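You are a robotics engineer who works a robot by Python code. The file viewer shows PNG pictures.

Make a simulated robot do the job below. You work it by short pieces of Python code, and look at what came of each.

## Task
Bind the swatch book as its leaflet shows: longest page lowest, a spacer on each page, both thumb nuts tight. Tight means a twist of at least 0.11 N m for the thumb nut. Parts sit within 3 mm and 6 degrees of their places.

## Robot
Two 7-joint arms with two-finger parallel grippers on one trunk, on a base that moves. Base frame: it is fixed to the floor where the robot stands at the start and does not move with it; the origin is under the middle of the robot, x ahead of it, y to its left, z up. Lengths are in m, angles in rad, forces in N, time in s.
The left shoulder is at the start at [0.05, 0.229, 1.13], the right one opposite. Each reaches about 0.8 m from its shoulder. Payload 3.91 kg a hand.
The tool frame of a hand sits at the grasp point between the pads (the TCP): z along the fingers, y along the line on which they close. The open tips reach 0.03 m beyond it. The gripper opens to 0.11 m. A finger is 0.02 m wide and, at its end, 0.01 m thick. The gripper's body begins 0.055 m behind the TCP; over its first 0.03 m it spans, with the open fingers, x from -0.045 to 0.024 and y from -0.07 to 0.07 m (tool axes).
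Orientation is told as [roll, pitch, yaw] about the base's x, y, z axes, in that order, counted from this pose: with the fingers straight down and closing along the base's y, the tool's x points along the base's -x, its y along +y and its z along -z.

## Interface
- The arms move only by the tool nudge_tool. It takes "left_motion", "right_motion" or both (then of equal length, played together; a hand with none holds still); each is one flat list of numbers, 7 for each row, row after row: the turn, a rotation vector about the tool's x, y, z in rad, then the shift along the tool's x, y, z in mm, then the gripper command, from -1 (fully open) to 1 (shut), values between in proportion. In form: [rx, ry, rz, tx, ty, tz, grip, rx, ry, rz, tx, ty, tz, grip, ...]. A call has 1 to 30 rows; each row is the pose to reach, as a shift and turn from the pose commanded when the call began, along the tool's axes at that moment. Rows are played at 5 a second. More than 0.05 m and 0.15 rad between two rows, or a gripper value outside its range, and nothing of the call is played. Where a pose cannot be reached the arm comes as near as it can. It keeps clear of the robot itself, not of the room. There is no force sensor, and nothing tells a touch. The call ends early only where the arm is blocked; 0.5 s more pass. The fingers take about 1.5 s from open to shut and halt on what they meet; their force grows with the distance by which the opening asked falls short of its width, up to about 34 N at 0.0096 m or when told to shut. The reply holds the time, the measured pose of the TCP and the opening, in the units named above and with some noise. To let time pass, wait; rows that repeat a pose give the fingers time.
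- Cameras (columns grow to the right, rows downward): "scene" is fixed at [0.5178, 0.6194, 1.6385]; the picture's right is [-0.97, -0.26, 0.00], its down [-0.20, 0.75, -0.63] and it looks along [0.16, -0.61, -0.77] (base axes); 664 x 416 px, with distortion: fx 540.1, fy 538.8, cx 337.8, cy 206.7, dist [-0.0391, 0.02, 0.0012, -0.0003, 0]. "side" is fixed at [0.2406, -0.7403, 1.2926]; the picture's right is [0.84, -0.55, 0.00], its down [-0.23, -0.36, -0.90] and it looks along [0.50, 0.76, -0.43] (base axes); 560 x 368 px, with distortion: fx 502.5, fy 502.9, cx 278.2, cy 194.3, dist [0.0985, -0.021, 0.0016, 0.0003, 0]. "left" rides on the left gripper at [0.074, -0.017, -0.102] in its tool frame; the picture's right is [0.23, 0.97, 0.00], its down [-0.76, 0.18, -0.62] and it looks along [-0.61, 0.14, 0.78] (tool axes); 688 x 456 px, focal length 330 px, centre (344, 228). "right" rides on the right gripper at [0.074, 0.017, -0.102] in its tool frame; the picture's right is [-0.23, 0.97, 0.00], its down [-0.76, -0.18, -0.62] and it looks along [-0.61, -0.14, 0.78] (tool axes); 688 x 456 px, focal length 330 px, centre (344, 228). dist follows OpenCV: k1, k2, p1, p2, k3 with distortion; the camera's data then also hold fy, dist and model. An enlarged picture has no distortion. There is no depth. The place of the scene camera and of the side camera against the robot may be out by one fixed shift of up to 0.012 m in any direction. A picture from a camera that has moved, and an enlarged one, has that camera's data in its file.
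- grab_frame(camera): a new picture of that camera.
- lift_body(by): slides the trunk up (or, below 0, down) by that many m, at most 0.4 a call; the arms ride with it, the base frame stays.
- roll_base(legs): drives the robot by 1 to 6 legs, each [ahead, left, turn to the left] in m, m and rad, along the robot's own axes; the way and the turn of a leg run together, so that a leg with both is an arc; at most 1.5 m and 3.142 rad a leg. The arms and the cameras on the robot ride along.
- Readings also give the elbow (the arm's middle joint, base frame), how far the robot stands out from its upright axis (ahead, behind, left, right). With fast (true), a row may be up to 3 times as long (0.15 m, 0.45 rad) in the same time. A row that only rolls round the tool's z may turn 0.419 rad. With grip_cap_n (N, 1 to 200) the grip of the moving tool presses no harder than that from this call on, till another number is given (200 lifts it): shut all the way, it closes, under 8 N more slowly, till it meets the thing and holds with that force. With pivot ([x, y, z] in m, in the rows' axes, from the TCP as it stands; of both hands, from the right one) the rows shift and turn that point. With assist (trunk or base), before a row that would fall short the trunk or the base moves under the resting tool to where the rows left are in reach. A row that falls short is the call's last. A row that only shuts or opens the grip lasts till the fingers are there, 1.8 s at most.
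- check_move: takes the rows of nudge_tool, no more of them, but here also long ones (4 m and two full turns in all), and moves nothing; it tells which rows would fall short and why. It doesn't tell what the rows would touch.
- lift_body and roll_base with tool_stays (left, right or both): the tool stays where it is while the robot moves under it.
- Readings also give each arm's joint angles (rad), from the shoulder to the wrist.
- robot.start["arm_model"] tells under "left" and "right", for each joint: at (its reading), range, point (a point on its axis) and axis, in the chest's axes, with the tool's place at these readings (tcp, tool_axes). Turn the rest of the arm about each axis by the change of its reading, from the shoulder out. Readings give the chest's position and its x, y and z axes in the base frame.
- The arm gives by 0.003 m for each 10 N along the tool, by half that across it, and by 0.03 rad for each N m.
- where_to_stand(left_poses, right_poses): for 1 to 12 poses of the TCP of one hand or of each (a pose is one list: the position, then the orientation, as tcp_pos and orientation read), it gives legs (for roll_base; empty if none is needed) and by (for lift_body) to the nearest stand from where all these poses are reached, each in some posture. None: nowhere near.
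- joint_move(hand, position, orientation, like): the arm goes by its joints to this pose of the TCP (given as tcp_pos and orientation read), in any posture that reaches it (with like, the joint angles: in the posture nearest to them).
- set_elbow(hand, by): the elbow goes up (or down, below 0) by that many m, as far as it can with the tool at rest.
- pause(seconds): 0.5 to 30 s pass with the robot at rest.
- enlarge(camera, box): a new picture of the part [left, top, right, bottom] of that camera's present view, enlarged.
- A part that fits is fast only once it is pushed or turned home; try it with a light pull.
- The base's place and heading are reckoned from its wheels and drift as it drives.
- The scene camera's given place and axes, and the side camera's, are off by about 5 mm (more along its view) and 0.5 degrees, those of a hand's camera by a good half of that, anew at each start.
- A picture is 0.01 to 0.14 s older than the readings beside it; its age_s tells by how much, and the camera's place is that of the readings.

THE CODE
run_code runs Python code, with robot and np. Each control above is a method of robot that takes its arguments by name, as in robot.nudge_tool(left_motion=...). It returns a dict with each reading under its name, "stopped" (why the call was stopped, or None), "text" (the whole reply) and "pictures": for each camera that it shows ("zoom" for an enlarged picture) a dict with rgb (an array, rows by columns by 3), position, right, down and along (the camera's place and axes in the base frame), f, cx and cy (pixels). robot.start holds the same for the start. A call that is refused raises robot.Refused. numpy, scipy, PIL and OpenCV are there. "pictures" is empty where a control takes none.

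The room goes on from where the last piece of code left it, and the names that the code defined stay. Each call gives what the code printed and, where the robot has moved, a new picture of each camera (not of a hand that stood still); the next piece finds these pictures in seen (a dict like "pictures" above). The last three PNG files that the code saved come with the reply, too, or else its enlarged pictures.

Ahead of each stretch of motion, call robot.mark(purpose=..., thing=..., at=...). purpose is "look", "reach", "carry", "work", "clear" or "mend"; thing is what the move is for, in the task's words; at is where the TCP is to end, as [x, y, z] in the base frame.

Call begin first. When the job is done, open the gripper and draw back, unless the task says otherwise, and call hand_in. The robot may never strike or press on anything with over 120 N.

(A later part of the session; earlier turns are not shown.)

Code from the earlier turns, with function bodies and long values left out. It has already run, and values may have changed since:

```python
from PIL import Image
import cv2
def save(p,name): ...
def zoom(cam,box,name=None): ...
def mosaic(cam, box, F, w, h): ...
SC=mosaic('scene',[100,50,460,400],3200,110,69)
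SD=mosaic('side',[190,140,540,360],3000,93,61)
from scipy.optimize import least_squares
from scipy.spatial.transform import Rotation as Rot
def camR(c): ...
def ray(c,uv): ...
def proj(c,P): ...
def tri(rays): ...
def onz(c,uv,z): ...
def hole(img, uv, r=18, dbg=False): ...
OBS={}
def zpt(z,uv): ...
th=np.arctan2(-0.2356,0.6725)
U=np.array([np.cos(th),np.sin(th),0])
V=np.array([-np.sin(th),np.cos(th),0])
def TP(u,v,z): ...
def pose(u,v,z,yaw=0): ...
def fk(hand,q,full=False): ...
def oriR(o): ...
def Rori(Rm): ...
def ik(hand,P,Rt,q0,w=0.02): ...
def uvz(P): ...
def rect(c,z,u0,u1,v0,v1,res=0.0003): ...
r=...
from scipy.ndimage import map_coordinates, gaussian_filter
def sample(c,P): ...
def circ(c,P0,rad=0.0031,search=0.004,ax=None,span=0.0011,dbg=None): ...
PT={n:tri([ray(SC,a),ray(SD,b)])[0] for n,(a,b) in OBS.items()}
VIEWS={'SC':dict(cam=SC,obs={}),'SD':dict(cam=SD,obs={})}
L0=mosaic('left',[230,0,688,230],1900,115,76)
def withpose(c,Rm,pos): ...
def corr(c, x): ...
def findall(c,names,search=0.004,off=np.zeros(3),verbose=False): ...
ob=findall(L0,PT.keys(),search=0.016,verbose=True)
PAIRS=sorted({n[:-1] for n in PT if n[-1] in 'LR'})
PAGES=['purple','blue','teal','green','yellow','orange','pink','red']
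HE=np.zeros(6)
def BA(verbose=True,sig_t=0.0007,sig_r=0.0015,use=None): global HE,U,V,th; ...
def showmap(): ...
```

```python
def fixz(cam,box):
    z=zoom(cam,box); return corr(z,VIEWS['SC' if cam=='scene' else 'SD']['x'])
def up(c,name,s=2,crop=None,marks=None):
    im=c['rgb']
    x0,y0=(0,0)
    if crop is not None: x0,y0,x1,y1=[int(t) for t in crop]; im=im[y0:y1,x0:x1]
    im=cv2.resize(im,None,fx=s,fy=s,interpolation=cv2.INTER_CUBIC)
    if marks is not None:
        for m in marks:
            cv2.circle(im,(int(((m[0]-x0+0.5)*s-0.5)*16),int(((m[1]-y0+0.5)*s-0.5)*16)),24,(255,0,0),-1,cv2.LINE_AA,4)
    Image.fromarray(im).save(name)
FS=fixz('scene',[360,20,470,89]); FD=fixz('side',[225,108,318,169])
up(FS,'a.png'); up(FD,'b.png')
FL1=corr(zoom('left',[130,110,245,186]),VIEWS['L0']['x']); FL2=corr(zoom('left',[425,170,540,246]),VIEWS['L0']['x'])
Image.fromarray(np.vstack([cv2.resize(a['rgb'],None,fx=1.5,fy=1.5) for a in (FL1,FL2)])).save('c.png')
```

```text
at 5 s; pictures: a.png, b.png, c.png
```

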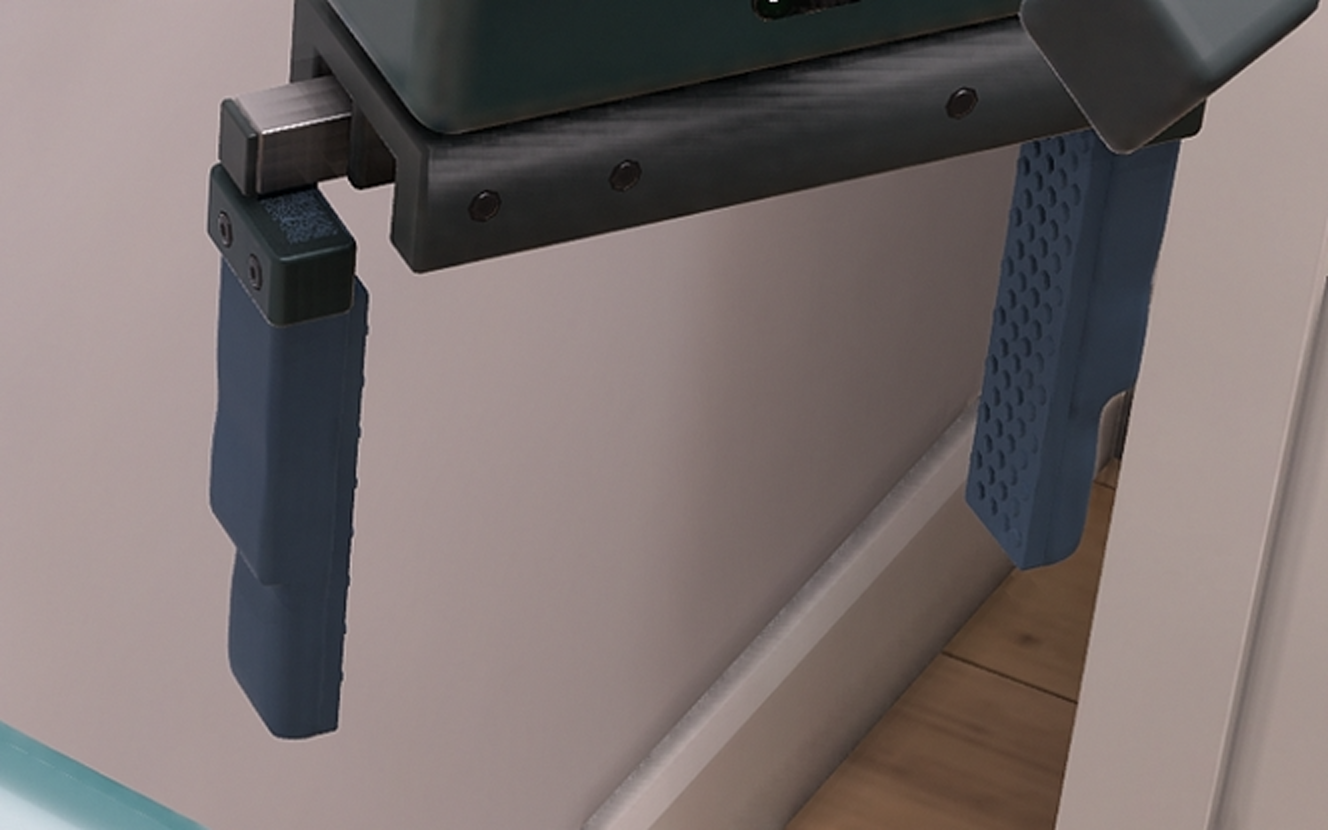

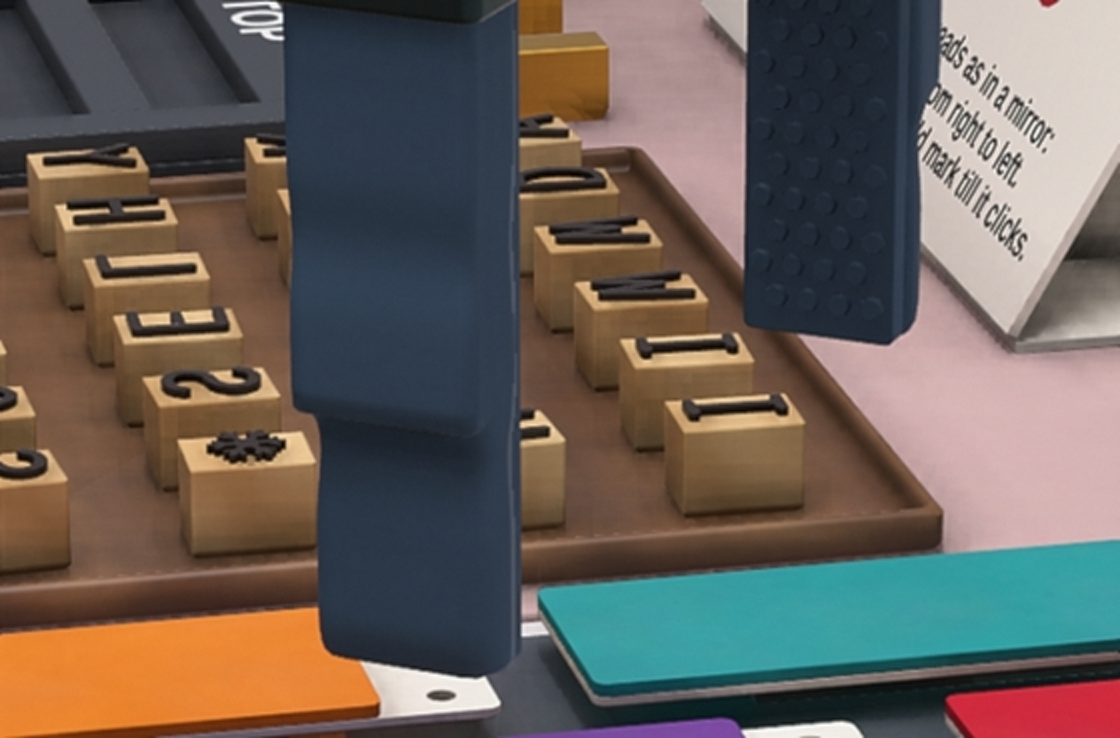

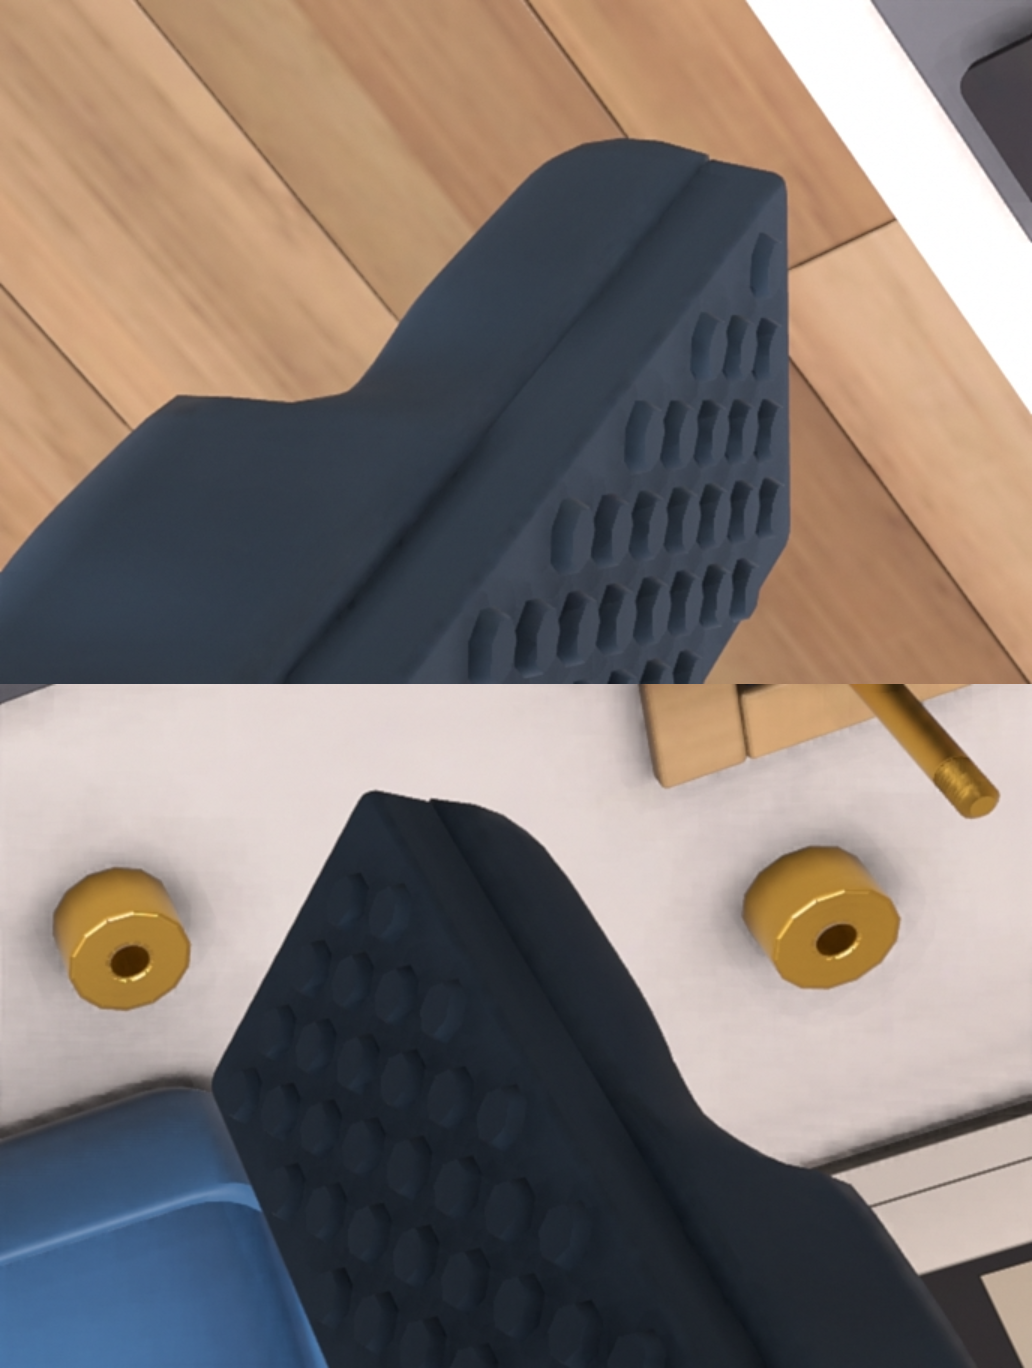

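```python
d2=lambda p,s:((p[0]+0.5)/s-0.5,(p[1]+0.5)/s-0.5)
tips={'-y+x':[ray(FL1,d2((786,176),1.5)),ray(FS,d2((1021,569),2))],
      '-y-x':[ray(FL1,d2((790,537),1.5)),ray(FS,d2((965,503),2)),ray(FD,d2((521,653),2))],
      '+y+x':[ray(FL2,d2((368,106),1.5)),ray(FS,d2((338,732),2)),ray(FD,d2((745,326),2))],
      '+y-x':[ray(FL2,d2((212,399),1.5)),ray(FD,d2((892,344),2))]}
TIP={}
Rt=oriR(r['left_orientation']); Pt=np.array(r['left_tcp_pos'])
for n,rs in tips.items():
    P,e=tri(rs); TIP[n]=P; print(n,P,np.array(e)*1000,'tool',(Rt.T@(P-Pt)*1000).round(2))
# nominal camera axes in the tool frame
print((camR(L0)@Rt), Rt.T@(L0['position']-Pt))
cL=VIEWS['L0']['c']
for n,P in [('postL',TP(0.815,0.199,0.858)),('postR',TP(0.815,0.161,0.858))]: print(n,proj(cL,P),proj(VIEWS['SC']['c'],P),proj(VIEWS['SD']['c'],P))
def montage(lst,name,s=8,h=45):
    ims=[]
    for c,uv in lst:
        u,v=int(round(uv[0])),int(round(uv[1])); im=c['rgb'][v-h:v+h,u-h:u+h]; print('origin',u-h,v-h)
        ims.append(cv2.resize(im,None,fx=s,fy=s,interpolation=cv2.INTER_CUBIC))
    n=len(ims)//2
    Image.fromarray(np.vstack([np.hstack(ims[:n]),np.hstack(ims[n:])])).save(name)
montage([(c,proj(c,P)) for P in (TP(0.815,0.199,0.858),TP(0.815,0.161,0.858)) for c in (cL,VIEWS['SC']['c'],VIEWS['SD']['c'])],'a.png',s=8,h=30)
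```

```text
-y+x [ 0.5444 -0.2095  1.0422] [0.151 0.151] tool [  8.22 -55.19  27.71]
-y-x [ 0.5553 -0.2253  1.0417] [0.2939 0.592  0.3202] tool [-11.02 -55.12  28.21]
+y+x [ 0.6363 -0.146   1.0417] [0.4498 0.4355 0.1438] tool [ 8.52 56.48 28.18]
+y-x [ 0.6476 -0.1619  1.0418] [0.0508 0.0508] tool [-10.96  56.88  28.07]
[[ 0.2278  0.9737 -0.0001]
 [-0.7624  0.1783 -0.6221]
 [-0.6057  0.1418  0.783 ]] [ 0.072  -0.0167 -0.1046]
postL [1972.0614  983.5677] [1055.3928  684.3515] [952.442  337.2412]
postR [1757.6664 1054.8114] [1124.3143  616.954 ] [996.0689 387.7236]
origin 1942 954
origin 1025 654
origin 922 307
origin 1728 1025
origin 1094 587
origin 966 358
at 5 s; pictures: a.png
```

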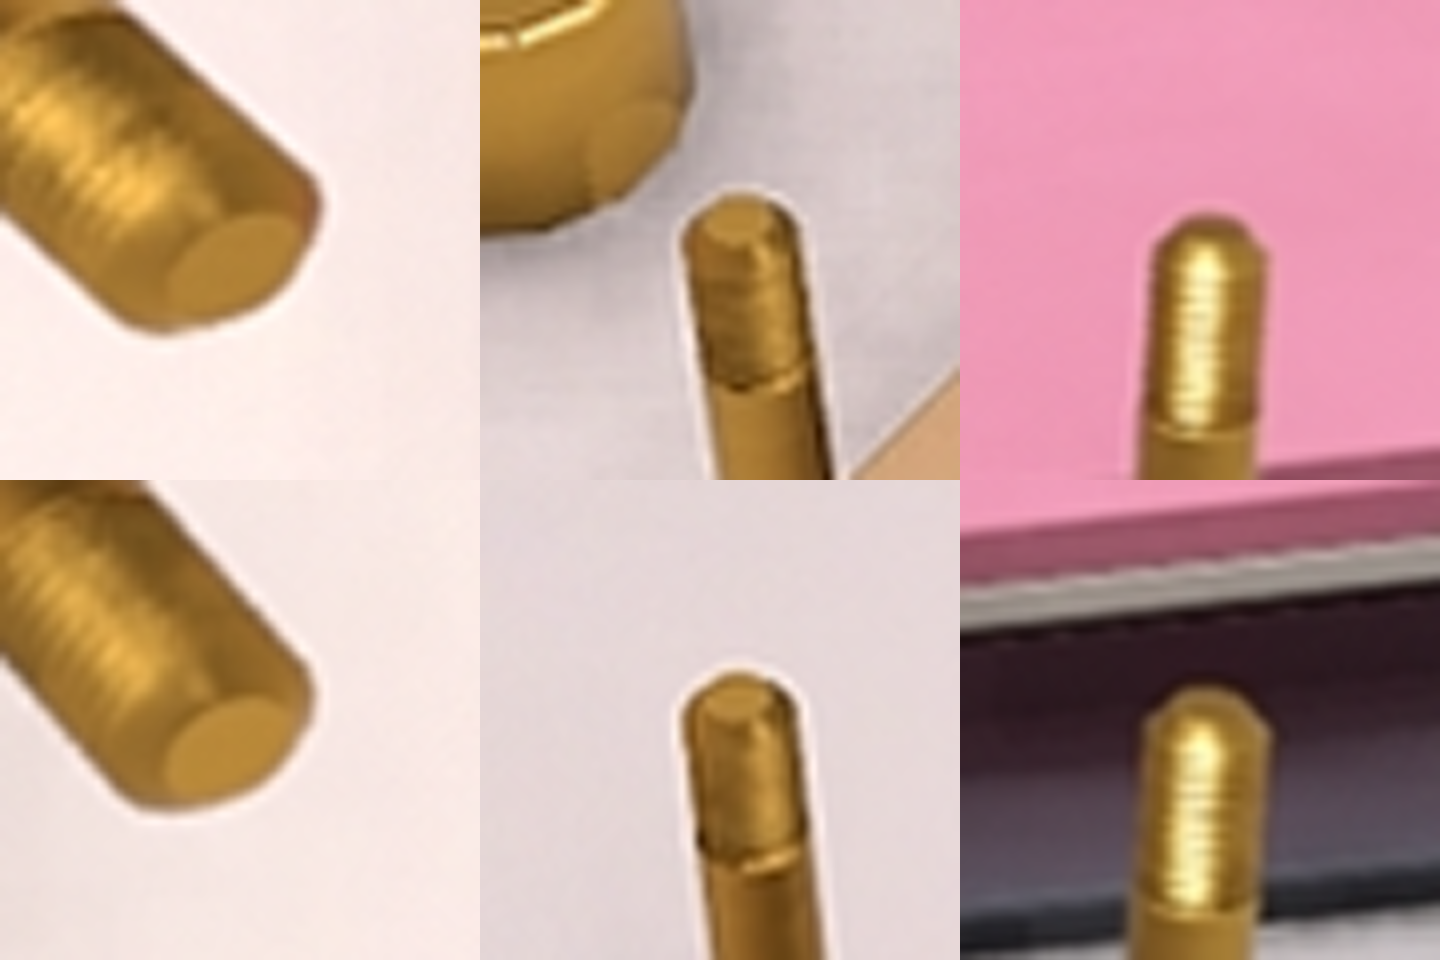

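```python
org={'postL':[(1942,954),(1025,654),(922,307)],'postR':[(1728,1025),(1094,587),(966,358)]}
px={'postL':[(237,264),(258,219),(248,226)],'postR':[(226,268),(258,217),(249,218)]}
POST={}
for n in org:
    uv=[np.array(o)+d2(p,8) for o,p in zip(org[n],px[n])]
    P,e=tri([ray(VIEWS[v]['c'],a) for v,a in zip(('L0','SC','SD'),uv)]); POST[n]=P; print(n,uvz(P)*1000,np.array(e)*1000)
print(np.linalg.norm(POST['postL']-POST['postR']))
# tool pose in the corrected hand camera
Rt=oriR(r['left_orientation'])
MOUNT=np.array([[0.2278,0.9737,0],[-0.7623,0.1783,-0.6222],[-0.6058,0.1417,0.7829]]); u_,s_,vt_=np.linalg.svd(MOUNT); MOUNT=u_@vt_
Rt=camR(L0).T@MOUNT
tcp0=np.mean(list(TIP.values()),0)-Rt[:,2]*0.030
TCPC=camR(cL)@(tcp0-cL['position'])      # tcp in true camera axes
def toolR_in_cam(): return Rot.from_rotvec(HE[:3]).as_matrix().T@MOUNT
def toolpose(c): Rm=camR(c); return c['position']+Rm.T@TCPC, Rm.T@toolR_in_cam()
print(tcp0,toolpose(cL)[0],Rori(toolpose(cL)[1]))
CMD=dict(P=tcp0.copy(),R=oriR([0,0,-0.969]),w=0.11)
def g_of(w): return float(np.clip(1-w/0.055,-1,1))
def ease(t): return t*t*(3-2*t)
def rows_from(poses):
    out=[]; prev=np.zeros(3)
    for P,Rm,w in poses:
        rv=Rot.from_matrix(CMD['R'].T@Rm).as_rotvec(); a=np.linalg.norm(rv)
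        if a>1e-6:
            cands=[rv/a*(a+2*np.pi*kk) for kk in (-1,0,1)]; rv=min(cands,key=lambda x:np.linalg.norm(x-prev))
        prev=rv
        out+=[float(x) for x in rv]+[float(x) for x in CMD['R'].T@(P-CMD['P'])*1000]+[g_of(w)]
    return out
LOG=[]
def play(poses,**kw):
    global LAST
    rows=rows_from(poses); LAST=robot.nudge_tool(left_motion=rows,**kw)
    CMD['P'],CMD['R'],CMD['w']=np.array(poses[-1][0]),poses[-1][1],poses[-1][2]
    e=uvz(np.array(LAST['left_tcp_pos'])-CMD['P'])*1000
    print('t',LAST['clock'],'rows',len(poses),'stopped',LAST['stopped'],'read-cmd',e.round(1),'rot',(Rot.from_matrix(oriR(LAST['left_orientation'])@CMD['R'].T).as_rotvec()*1000).round(0),'w',LAST['left_width'],'q',LAST['left_joint angles'],'chest z',LAST['chest position'][2])
    if LAST['stopped']: print(LAST['text']); raise RuntimeError('stopped')
    return LAST
def mark(p,t,P): robot.mark(purpose=p,thing=t,at=[float(x) for x in P])
def Ryaw(y): return oriR([0,0,y])
def ctr(p): return (PT[p+'L']+PT[p+'R'])/2
def yawof(p): d=PT[p+'L']-PT[p+'R']; return np.arctan2(-d[0],d[1])
GOFF=0.045
def pagegrasp(p):
    y=yawof(p); c_=ctr(p); return c_-GOFF*np.array([np.cos(y),np.sin(y),0])+[0,0,0.030-0.0035],y+np.pi
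G,y=pagegrasp('purple'); Hv=G+[0,0,0.035]
N=30; v=np.minimum(np.minimum(np.arange(1,N+1),np.arange(N,0,-1))/4.,1); s=np.cumsum(v)/v.sum()
poses=[]
for t in s:
    P=CMD['P']+(Hv-CMD['P'])*t; P[2]=CMD['P'][2]+(Hv[2]-CMD['P'][2])*t**1.6
    poses.append((P,Ryaw(-0.969+(y+0.969)*t),0.11+(0.066-0.11)*t))
print(np.diff(s).max()*(y+0.969))
print(robot.check_move(left_motion=rows_from(poses))['text'])
```

```text
postL [814.7136 198.3227 859.1912] [0.0709 0.0501 0.04  ]
postR [814.7506 160.2947 859.2267] [0.1472 0.0848 0.1762]
0.038027977502681234
[ 0.5959 -0.1856  1.0719] [ 0.5959 -0.1856  1.0719] [ 0.0004 -0.0011 -0.969 ]
0.14002766376114625
every row is in reach
at 5 s; pictures: scene, side
```

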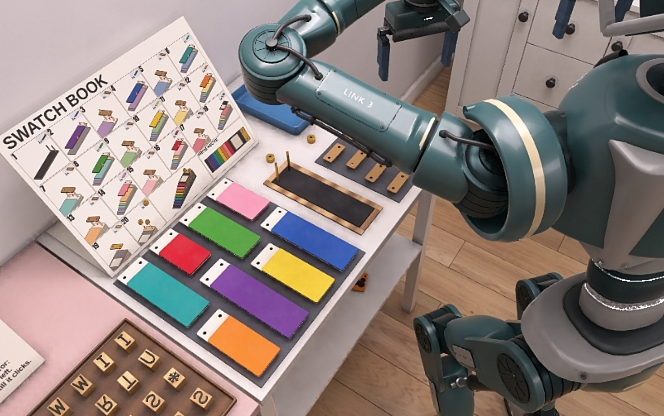

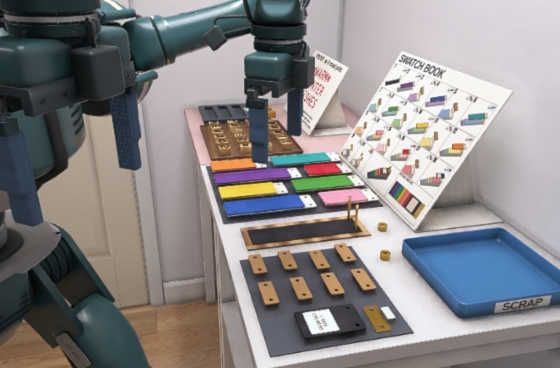

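```python
mark('reach','purple page',Hv)
r=play(poses)
print(r['text'])
```

```text
t 11.7 rows 30 stopped None read-cmd [-1.3  0.5  1. ] rot [-3. -2. -5.] w 0.0666 q [1.777, 2.107, -1.883, 1.927, -1.716, 1.478, 0.482] chest z 1.1296
clock: 11.7
left_tcp_pos: [0.8264, 0.1886, 0.8765]
left_orientation: [0.002, 0.003, 2.807]
left_width: 0.0666
left_joint angles: [1.777, 2.107, -1.883, 1.927, -1.716, 1.478, 0.482]
left_elbow: [0.6107, 0.3905, 1.0945]
right_tcp_pos: [0.3148, -0.3111, 1.1225]
right_orientation: [0.002, -0.001, -0.974]
right_width: 0.1101
right_joint angles: [1.721, 0.642, -1.07, 2.073, -1.148, 2.011, -1.585]
right_elbow: [0.08, -0.4417, 1.1795]
left joints allow a turn about the tool's z of: [3.491, -2.443]
trunk travel left (down, up): [-0.35, 0.153]
robot x, y, heading: [0.24, 0.0333, -0.967]
stands out: [0.379, 0.295, 0.655, 0.47]
chest position: [0.2389, 0.035, 1.1296]
chest axes: [[0.5645, -0.8254, 0.0], [0.8254, 0.5645, 0.0], [0.0, 0.0, 1.0]]
at 12 s; pictures: scene, left, side
```

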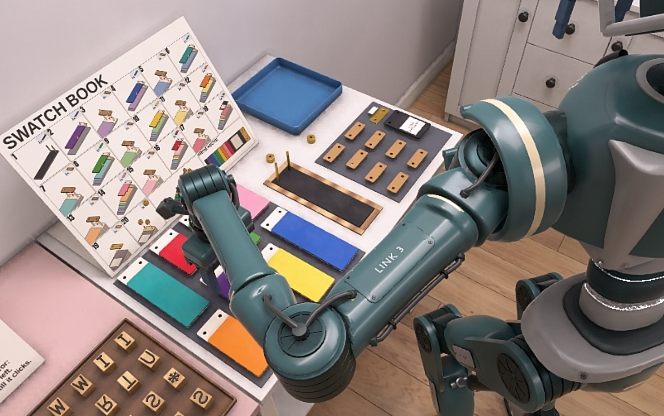

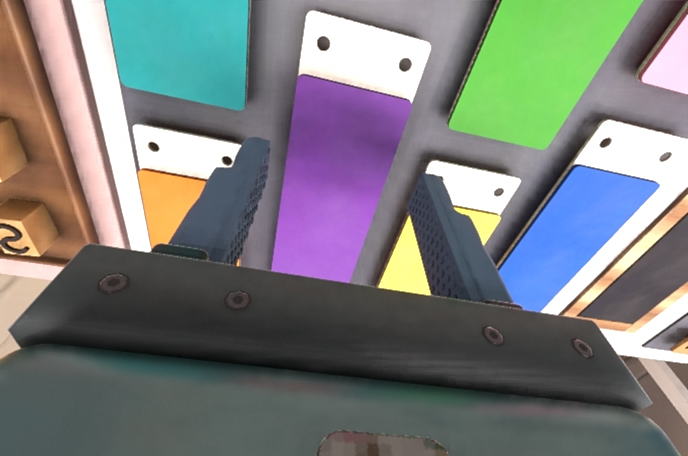

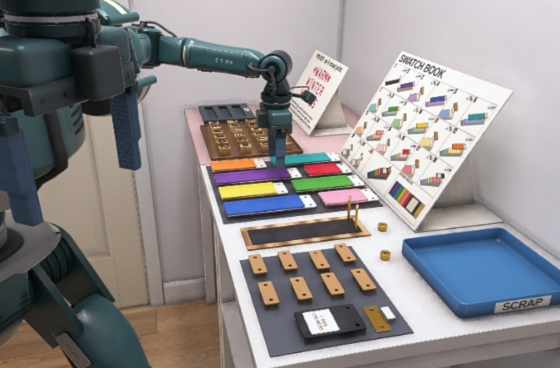

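```python
GONE=set()
def zoomat(cam,c0,P,mag=6):
    W,Hh={'left':(688,456),'scene':(664,416),'side':(560,368)}[cam]
    uv=proj(c0,P); w,h=W/mag+0.5,Hh/mag+0.5
    x=float(np.clip(uv[0]-w/2,0,W-w)); y=float(np.clip(uv[1]-h/2,0,Hh-h))
    return zoom(cam,[x,y,x+w,y+h])
def pnp(c,ob,pts,sig_t=0.001,sig_r=0.002):
    ns=list(ob); X=np.array([pts[n] for n in ns]).reshape(-1,3); uv=np.array([ob[n] for n in ns]).reshape(-1,2)
    def f(x):
        cc=corr(c,x); d=np.linalg.norm(X-cc['position'],axis=1)
        return np.r_[((proj(cc,X)-uv)/(0.00005*c['f']/d)[:,None]).ravel(),(x[:3]-HE[:3])/sig_r,(x[3:]-HE[3:])/sig_t]
    s=least_squares(f,HE.copy(),x_scale=0.001,loss='soft_l1',f_scale=2)
    cov=np.linalg.inv(s.jac.T@s.jac)
    return s.x,s.fun[:-6].reshape(-1,2)*0.05,cov
def locate(name=None,verbose=True,search=0.004):
    global CUR,RAW
    RAW=robot.grab_frame(camera='left')['pictures']['left']; c0=corr(RAW,HE)
    cv=dict(RAW); cv['f']=1900.; cv['cx']=0.; cv['cy']=0.; cv.pop('rgb')
    ob={}
    for n in PT:
        if n[:-1] in GONE or n in GONE: continue
        if camR(c0)[2]@(PT[n]-c0['position'])<0.03: continue
        uv=proj(c0,PT[n])
        if not(8<uv[0]<680 and 8<uv[1]<235+uv[0]*0.13): continue
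        z=corr(zoomat('left',c0,PT[n]),HE); rad=2.7 if 'nut' in n else 3.0
        h=circ(z,PT[n],rad=rad/1000,search=search)
        if h is not None and h['inl']>0.65 and abs(h['r']-rad)<0.2: ob[n]=(h['uv']-[z['cx'],z['cy']])/z['f']*1900
    x,res,cov=pnp(cv,ob,PT); CUR=corr(RAW,x); CUR['x']=x
    if name: VIEWS[name]=dict(cam=cv,obs=ob,hand=True,x=x)
    P,Rt=toolpose(CUR)
    if verbose: print('seen',list(ob),'max res mm',np.abs(res).max().round(3) if len(ob) else None,'x-HE',((x-HE)*1000).round(2),'\n true-cmd',(uvz(P-CMD['P'])*1000).round(2),'rot',(uvz(Rot.from_matrix(Rt@CMD['R'].T).as_rotvec())*1000).round(1))
    return P,Rt
P,Rt=locate('L1')
```

```text
seen ['blueL', 'blueR', 'yellowR', 'purpleL', 'purpleR', 'orangeL', 'orangeR'] max res mm 0.03 x-HE [ 0.89  1.08  0.64 -0.35 -0.83 -0.59] 
 true-cmd [-0.02 -0.22 -0.14] rot [-3.4 -2.4 -1.3]
at 12 s; pictures: 127_zoom.png, 128_zoom.png, 129_zoom.png
```

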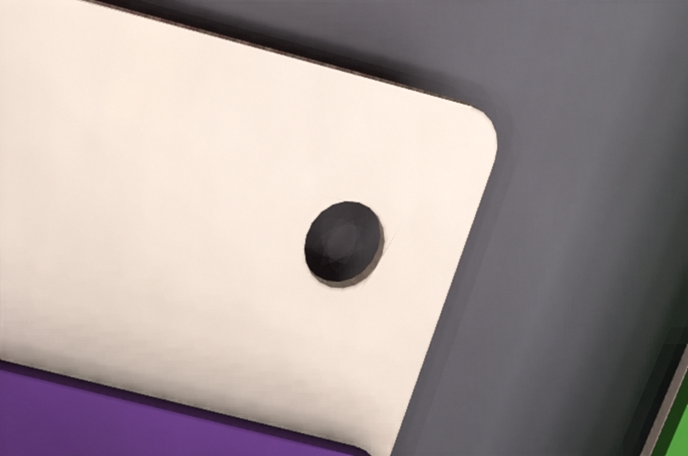

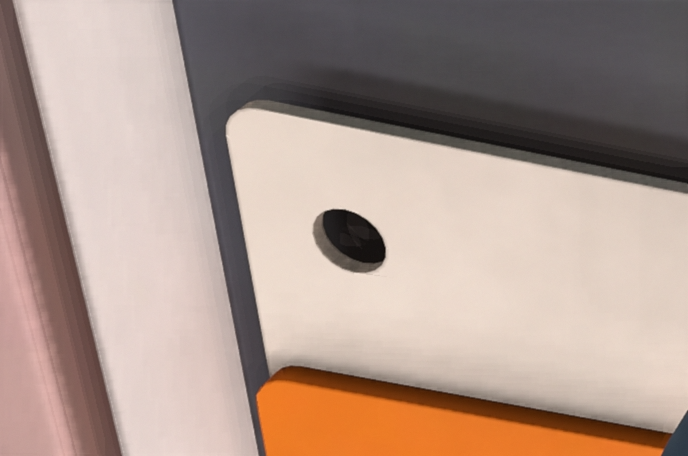

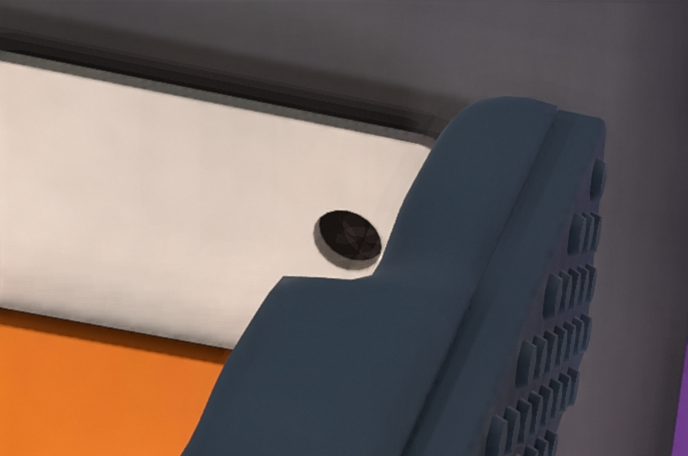

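```python
def line(P1,R1=None,w=None,n=5):
    R1=CMD['R'] if R1 is None else R1; w=CMD['w'] if w is None else w
    rv=Rot.from_matrix(R1@CMD['R'].T).as_rotvec(); out=[]
    for i in range(1,n+1):
        t=ease(i/n); out.append((CMD['P']+(P1-CMD['P'])*t,Rot.from_rotvec(rv*t).as_matrix()@CMD['R'],CMD['w']+(w-CMD['w'])*t))
    return out
BIAS_R=Rot.from_rotvec(U*0.002+V*0.0015).as_matrix()
mark('reach','purple page',G)
ps=line(G+TP(0,0.0002,0.0001),BIAS_R@Ryaw(y+0.001),n=5)
ps.append((ps[-1][0],ps[-1][1],0.047))
r=play(ps)
GONE.add('purple')
P,Rt=locate('L2')
def held(P,Rt,guess,rad=0.003,search=0.004,verbose=True):
    # holes of the held part: guess = {'L':tool xyz,'R':tool xyz}; the 38 mm spacing gives the depth
    rs={}; zs=[]
    for s_ in 'LR':
        Q=P+Rt@guess[s_]; z=corr(zoomat('left',CUR,Q),CUR['x']); h=circ(z,Q,rad=rad,search=search); zs.append(z)
        if h is None or h['inl']<0.6: print('hole not found',s_,h); return None
        rs[s_]=ray(z,h['uv']); rs[s_+'r']=h['r']
    def at(zt): return [Rt.T@(o-P)+Rt.T@d*(zt-(Rt.T@(o-P))[2])/(Rt.T@d)[2] for o,d in (rs['L'],rs['R'])]
    z0=guess['L'][2]; a,b=at(z0); cz=(Rt.T@(rs['L'][0]-P))[2]
    zt=cz+(z0-cz)*0.038/np.linalg.norm(a-b); a,b=at(zt)
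    if verbose: print('held holes (tool mm)',(a*1000).round(2),(b*1000).round(2),'r',round(rs['Lr'],2),round(rs['Rr'],2),'yaw mrad',round((a[0]-b[0])/0.038*1000,1))
    return {'L':a,'R':b}
HH=held(P,Rt,{s_:Rt.T@(PT['purple'+s_]-P) for s_ in 'LR'})
for s_ in 'LR': print('moved',(uvz(P+Rt@HH[s_]-PT['purple'+s_])*1000).round(2))
up(fixz('side',[235,135,328,196]),'a.png')
```

```text
t 13.6 rows 6 stopped None read-cmd [-3.6  0.8  1.1] rot [-1. -1.  2.] w 0.0551 q [1.782, 2.094, -1.998, 1.901, -1.752, 1.375, 0.492] chest z 1.1299
seen ['blueL', 'yellowL', 'yellowR', 'orangeL', 'orangeR'] max res mm 0.049 x-HE [ 0.24  2.    0.34  0.29 -0.8  -0.03] 
 true-cmd [-2.09 -0.13  0.61] rot [-3.7 -1.2  3.5]
held holes (tool mm) [ 47.21 -18.82  27.21] [47.06 19.18 27.21] r 3.04 3.05 yaw mrad 4.0
moved [ 0.03  0.04 -0.05]
moved [0.05 0.04 0.01]
at 14 s; pictures: scene, left, side, a.png
```

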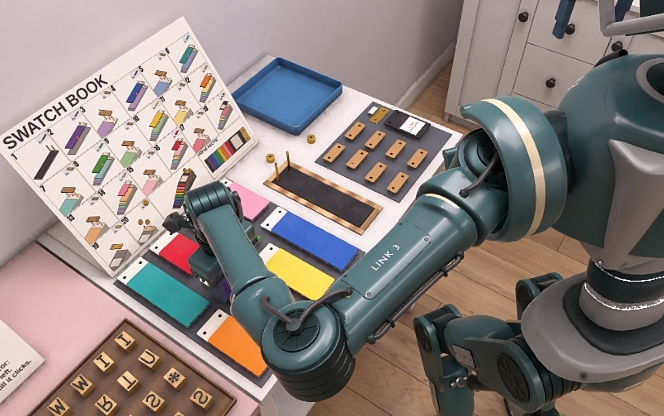

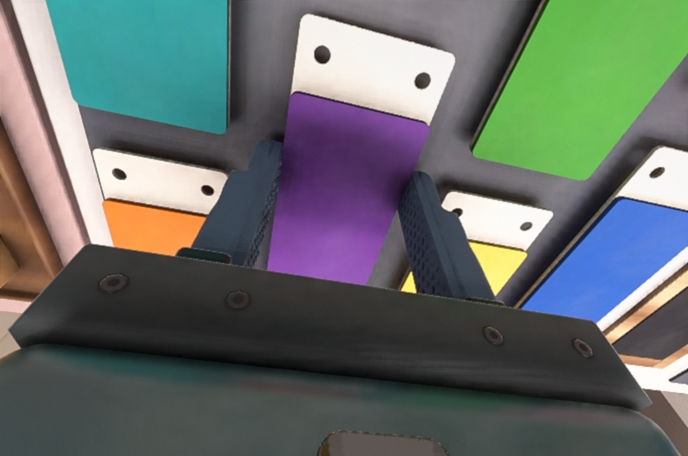

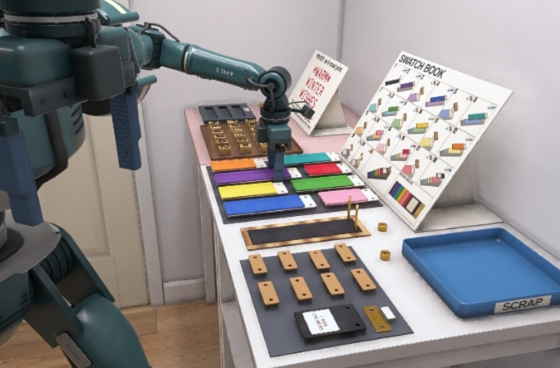

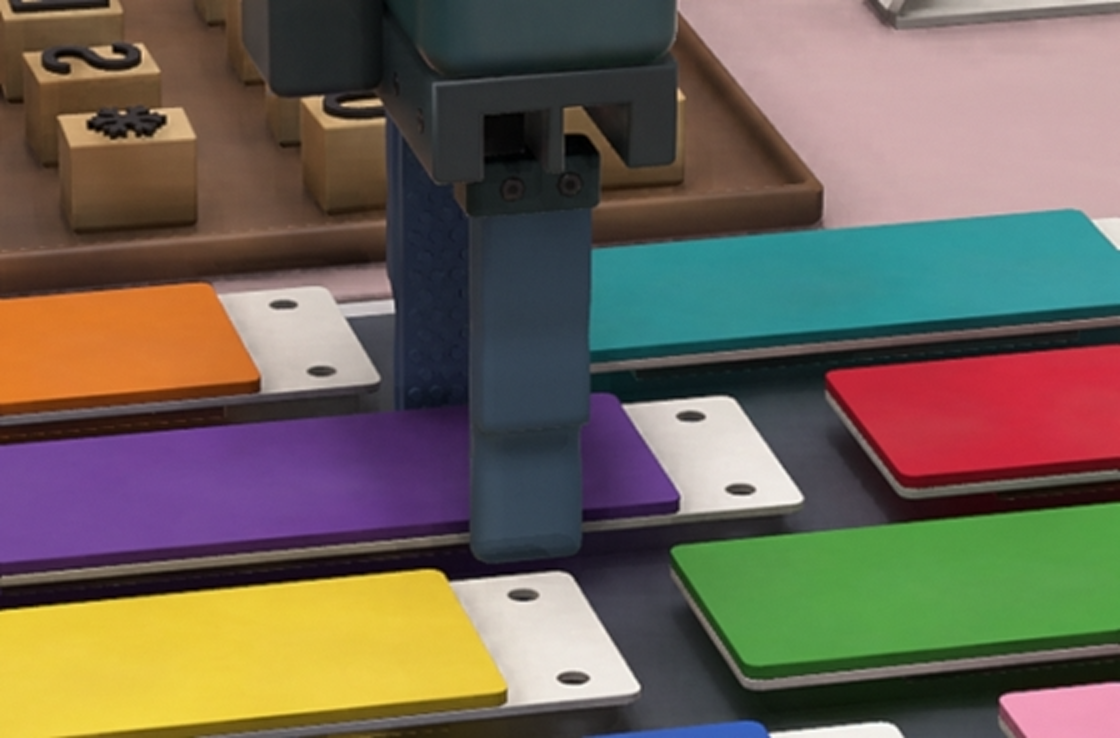

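```python
PC=(POST['postL']+POST['postR'])/2; dpo=POST['postL']-POST['postR']; PYAW=np.arctan2(-dpo[0],dpo[1]); ZT=PC[2]
def sm(t,a,b): return ease(np.clip((t-a)/(b-a),0,1))
def arc(P1,R1,zmax,w=None,z_go=None,z_end=None,speed=0.032,wspan=(0.3,0.8)):
    """up, across and down in one flowing path; moves across only above z_go (start) and z_end (end)"""
    P0,R0_,w0=CMD['P'],CMD['R'],CMD['w']; w=w0 if w is None else w
    z_go=P0[2]+0.012 if z_go is None else z_go; z_end=P1[2]+0.010 if z_end is None else z_end
    d=np.linalg.norm((P1-P0)[:2]); rv=Rot.from_matrix(R1@R0_.T).as_rotvec()
    Tu=max(2.0,1.5*(zmax-P0[2])/0.022); Td=max(2.5,1.5*(zmax-P1[2])/0.018); Tx=max(4,1.5*d/(speed*1.3),1.5*np.linalg.norm(rv)/0.135)
    tt=np.linspace(0,1,400)
    a=Tu*tt[np.argmax(P0[2]+(zmax-P0[2])*ease(tt)>=min(z_go,zmax-1e-4))]-0.3
    b=Td*tt[np.argmax(zmax+(P1[2]-zmax)*ease(tt)<=min(z_end,zmax))]+0.0
    a=max(a,0); td0=max(a+Tx-b,Tu); Tx=td0+b-a; T=td0+Td; n=int(np.ceil(T)); out=[]
    for i in range(1,n+1):
        t=T*i/n; s_=sm(t,a,a+Tx); P=P0+(P1-P0)*s_
        P[2]=P0[2]+(zmax-P0[2])*sm(t,0,Tu)+(P1[2]-zmax)*sm(t,td0,T)
        out.append((P,Rot.from_rotvec(rv*s_).as_matrix()@R0_,w0+(w-w0)*sm(s_,*wspan)))
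    return out
def placepose(HH,zhole):
    a,b=HH['L'],HH['R']; yerr=np.arctan2(a[0]-b[0],b[1]-a[1])
    Rw=Ryaw(PYAW+np.pi+yerr); m=(a+b)/2
    return np.array([PC[0],PC[1],zhole])-Rw@m,Rw
Pp,Rp=placepose(HH,ZT+0.002+0.008)
print([uvz(Pp+Rp@HH[s_]-POST['post'+s_])*1000 for s_ in 'LR'])
ps=arc(Pp,BIAS_R@Rp,Pp[2]+0.018,z_go=CMD['P'][2]+0.02,z_end=Pp[2]+0.012)
for p_ in ps: print((uvz(p_[0])*1000).round(1))
mark('carry','purple page',Pp)
r=play(ps)
P,Rt=locate('L3')
HH=held(P,Rt,HH)
def report(P,Rt,HH):
    e=[uvz(P+Rt@HH[s_]-POST['post'+s_])*1000 for s_ in 'LR']; print('holes - post tips',e[0].round(2),e[1].round(2)); return e
report(P,Rt,HH)
up(fixz('side',[305,175,398,236]),'a.png')
up(zoom('left',[285,10,465,130]),'b.png')
```

```text
[array([ 0.    , -0.014 , 10.0177]), array([-0.    ,  0.014 ,  9.9823])]
[725.3 440.5 847.7]
[725.6 438.4 864.7]
[728.  424.1 885.6]
[732.1 398.6 904.1]
[737.5 365.4 914. ]
[743.6 327.5 914.4]
[750.  288.1 914.4]
[756.  250.6 914.4]
[761.3 218.  914.4]
[765.3 193.6 914.4]
[767.4 180.6 912. ]
[767.6 179.3 902.4]
[767.6 179.3 896.4]
t 16.6 rows 13 stopped None read-cmd [-2.2  0.2 -0.7] rot [1. 0. 2.] w 0.055 q [1.737, 1.356, -1.906, 1.918, -1.597, 1.4, 1.213] chest z 1.1302
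seen ['blueL', 'blueR', 'yellowR', 's1L', 's1R', 's2R', 's5L', 's5R', 's6L', 's6R', 's7L', 's7R', 'coverL', 'coverR', 'brassL'] max res mm 0.071 x-HE [-0.69  2.   -0.51  0.11 -1.44 -0.42] 
 true-cmd [-0.55  0.23 -0.47] rot [0.4 1.1 1.4]
held holes (tool mm) [ 47.38 -18.84  27.22] [47.07 19.16 27.22] r 2.94 3.07 yaw mrad 8.4
holes - post tips [-0.48  0.37  9.46] [-0.59  0.4   9.34]
at 17 s; pictures: scene, left, side, a.png, b.png
```

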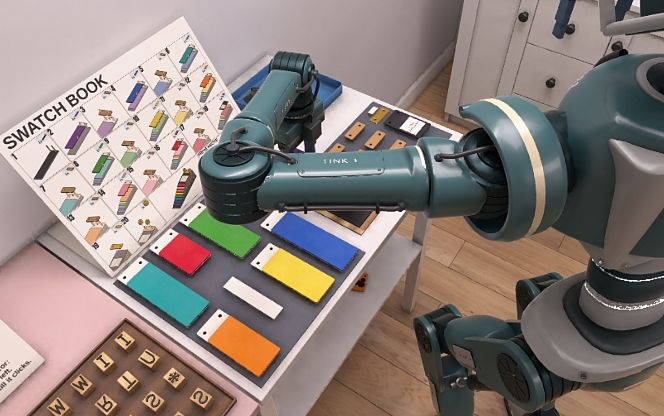

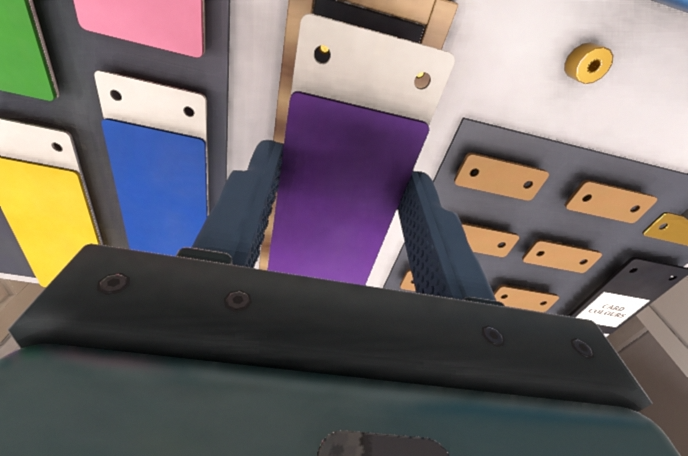

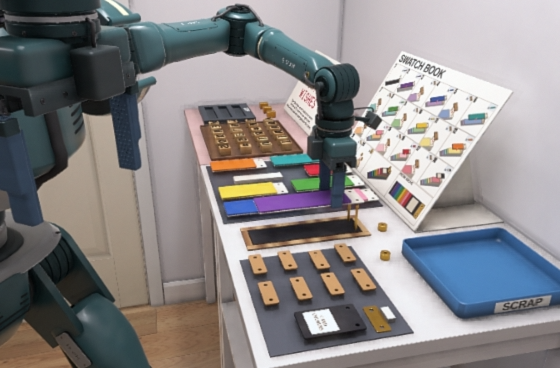

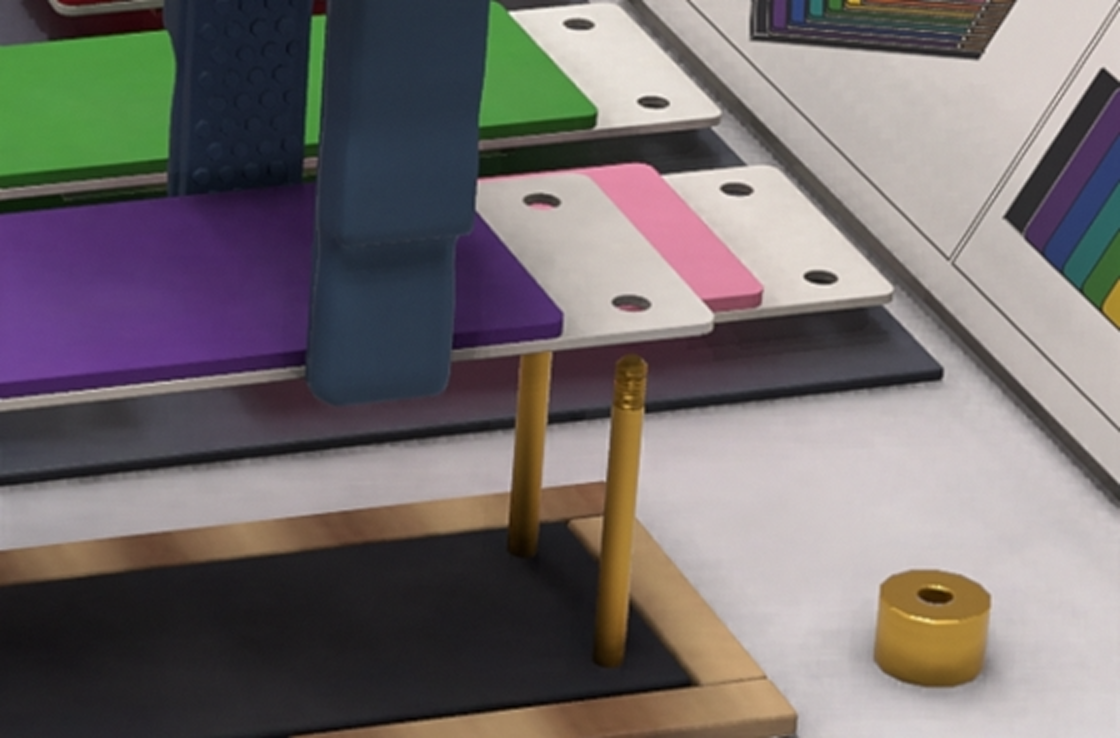

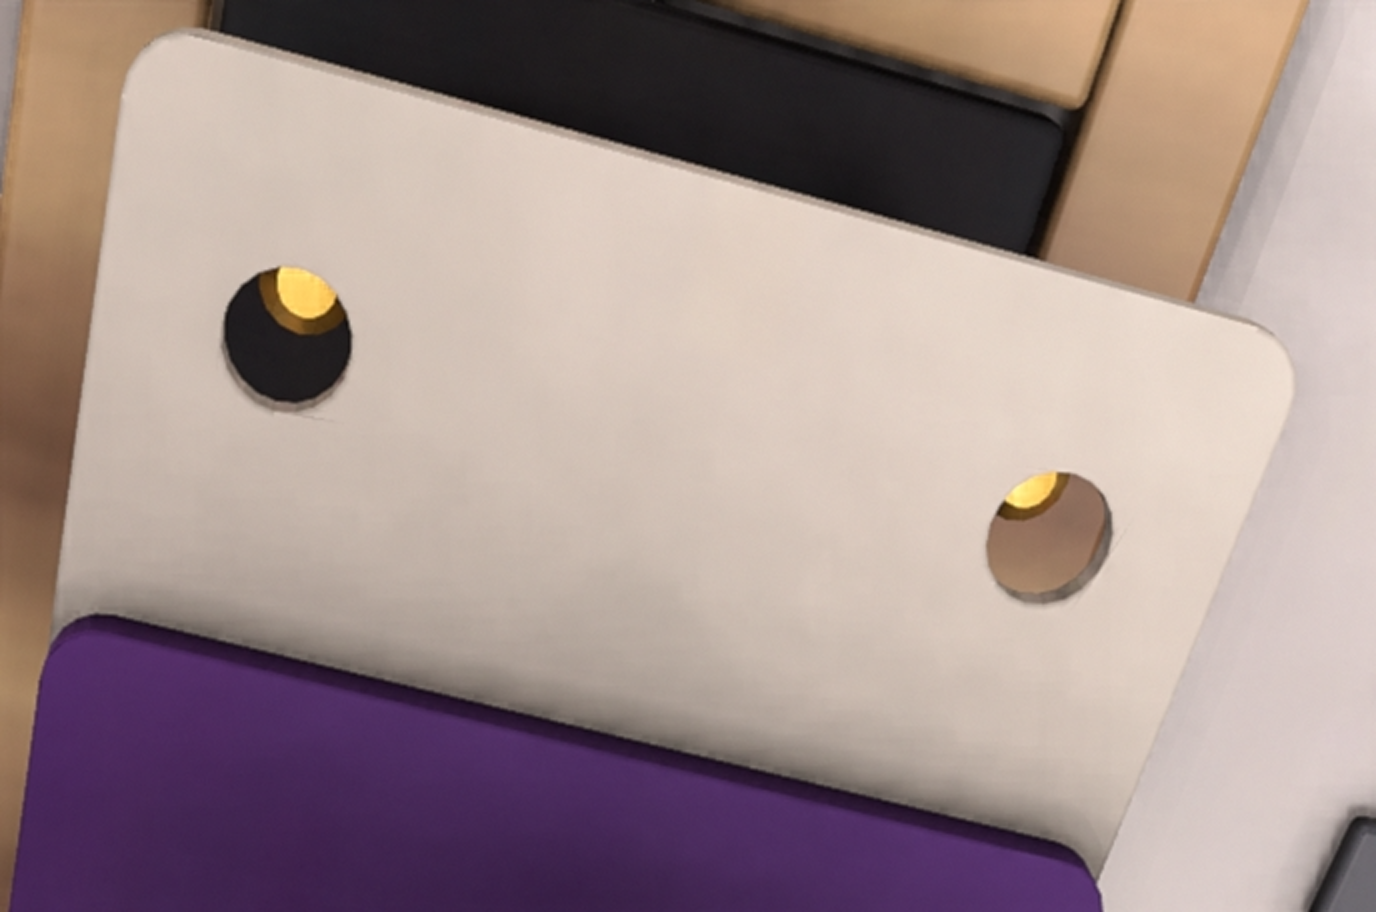

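```python
def sweep(cams,u0,u1,v0,v1,zs):
    out=[]
    for z in zs:
        ims=[cv2.GaussianBlur(rect(c,z,u0,u1,v0,v1,0.0001).astype(np.float32).mean(2),(0,0),3) for c in cams]
        gs=[np.dstack(np.gradient(i))[5:-5,5:-5].ravel() for i in ims]; gs=[g/np.linalg.norm(g) for g in gs]
        out.append(np.mean([gs[i]@gs[j] for i in range(len(gs)) for j in range(i)]))
    i=int(np.argmax(out)); return round(zs[i]*1000,2),round(out[i],2)
cs=[VIEWS[v]['c'] for v in ('SC','SD','L0')]
zs=np.arange(0.800,0.812,0.0002)
print('rim L',sweep(cs,0.70,0.80,0.209,0.218,zs),'rim R',sweep(cs,0.70,0.80,0.141,0.150,zs))
print('cover label',sweep(cs,0.635,0.685,-0.116,-0.066,np.arange(0.81,0.82,0.0002)))
print('blue card edge',sweep(cs,0.735,0.752,0.265,0.305,np.arange(0.81,0.82,0.0002)))
print('mat edge',sweep(cs[1:],0.775,0.785,0.0,0.04,zs))
im=np.hstack([rect(c,0.805,0.795,0.845,0.13,0.23,0.00015) for c in cs]); Image.fromarray(im).save('a.png')
```

```text
rim L (np.float64(804.4), np.float32(0.94)) rim R (np.float64(804.4), np.float32(0.84))
cover label (np.float64(815.2), np.float32(0.97))
blue card edge (np.float64(816.8), np.float32(0.98))
mat edge (np.float64(806.2), np.float32(0.85))
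at 17 s; pictures: none, as the robot has not moved
```

View /workdir/runs/start0/a.png

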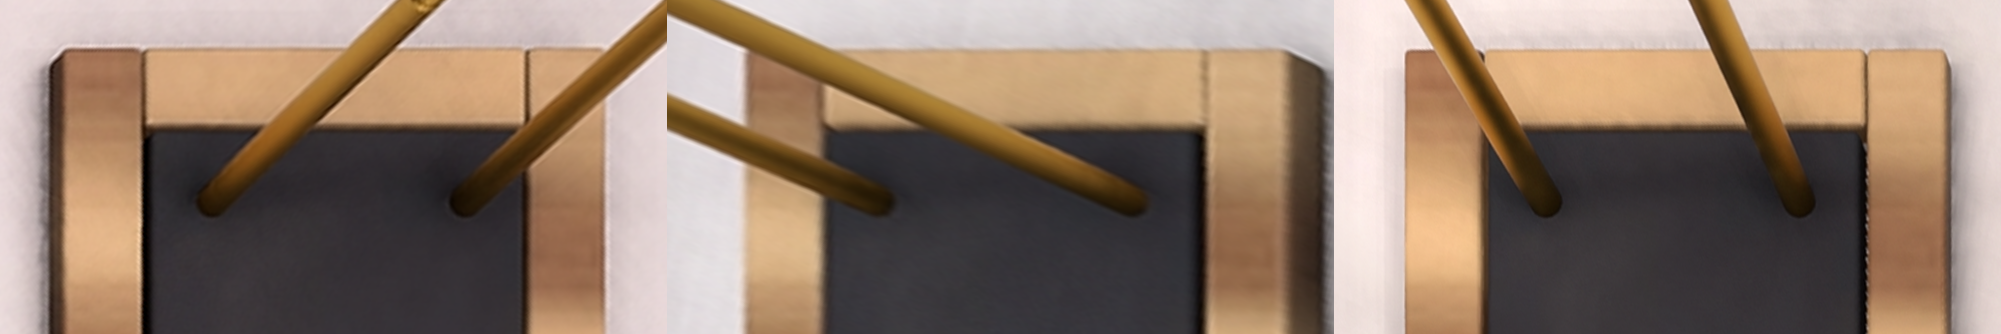

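```python
def descend(P,Rt,HH,zhole,n,gain=1.0,nfix=None):
    """rows from the present pose to holes at zhole over the posts; the sideways error is taken out first"""
    m=P+Rt@(HH['L']+HH['R'])/2; d=Rt@(HH['L']-HH['R']); dy=(PYAW-np.arctan2(-d[0],d[1]))*gain
    Rz=Rot.from_euler('z',dy).as_matrix()
    lat=(PC-m)*gain+(m-P)-Rz@(m-P); lat[2]=0
    dz=zhole-m[2]; out=[]
    for i in range(1,n+1):
        t=i/n; s_=min(1,i/(nfix or 2))
        out.append((CMD['P']+lat*s_+[0,0,dz*ease(t)],Rot.from_euler('z',dy*s_).as_matrix()@CMD['R'],CMD['w']))
    return out
ps=descend(P,Rt,HH,ZT-0.005,5)
mark('carry','purple page',ps[-1][0])
r=play(ps)
P,Rt=locate('L4')
H2=held(P,Rt,HH,search=0)
if H2: report(P,Rt,H2)
up(fixz('side',[305,175,398,236]),'a.png')
up(zoom('left',[285,10,465,130]),'b.png')
```

```text
t 17.9 rows 5 stopped None read-cmd [-2.5 -0.4 -1.8] rot [ 1.  0. -3.] w 0.055 q [1.705, 1.347, -1.916, 1.911, -1.616, 1.361, 1.218] chest z 1.1302
seen ['blueL', 'blueR', 'yellowR', 's1L', 's1R', 's2R', 's5L', 's5R', 's6L', 's6R', 'coverL', 'brassL'] max res mm 0.039 x-HE [-0.92  1.18  0.03 -0.63 -0.88 -0.25] 
 true-cmd [-1.51 -0.04  0.03] rot [-0.   0.7 -2.2]
held holes (tool mm) [ 47.53 -18.91  26.7 ] [47.32 19.09 26.7 ] r 3.26 3.24 yaw mrad 5.6
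holes - post tips [-0.73 -0.4  -3.91] [-0.75 -0.37 -4.02]
at 18 s; pictures: scene, left, side, a.png, b.png
```

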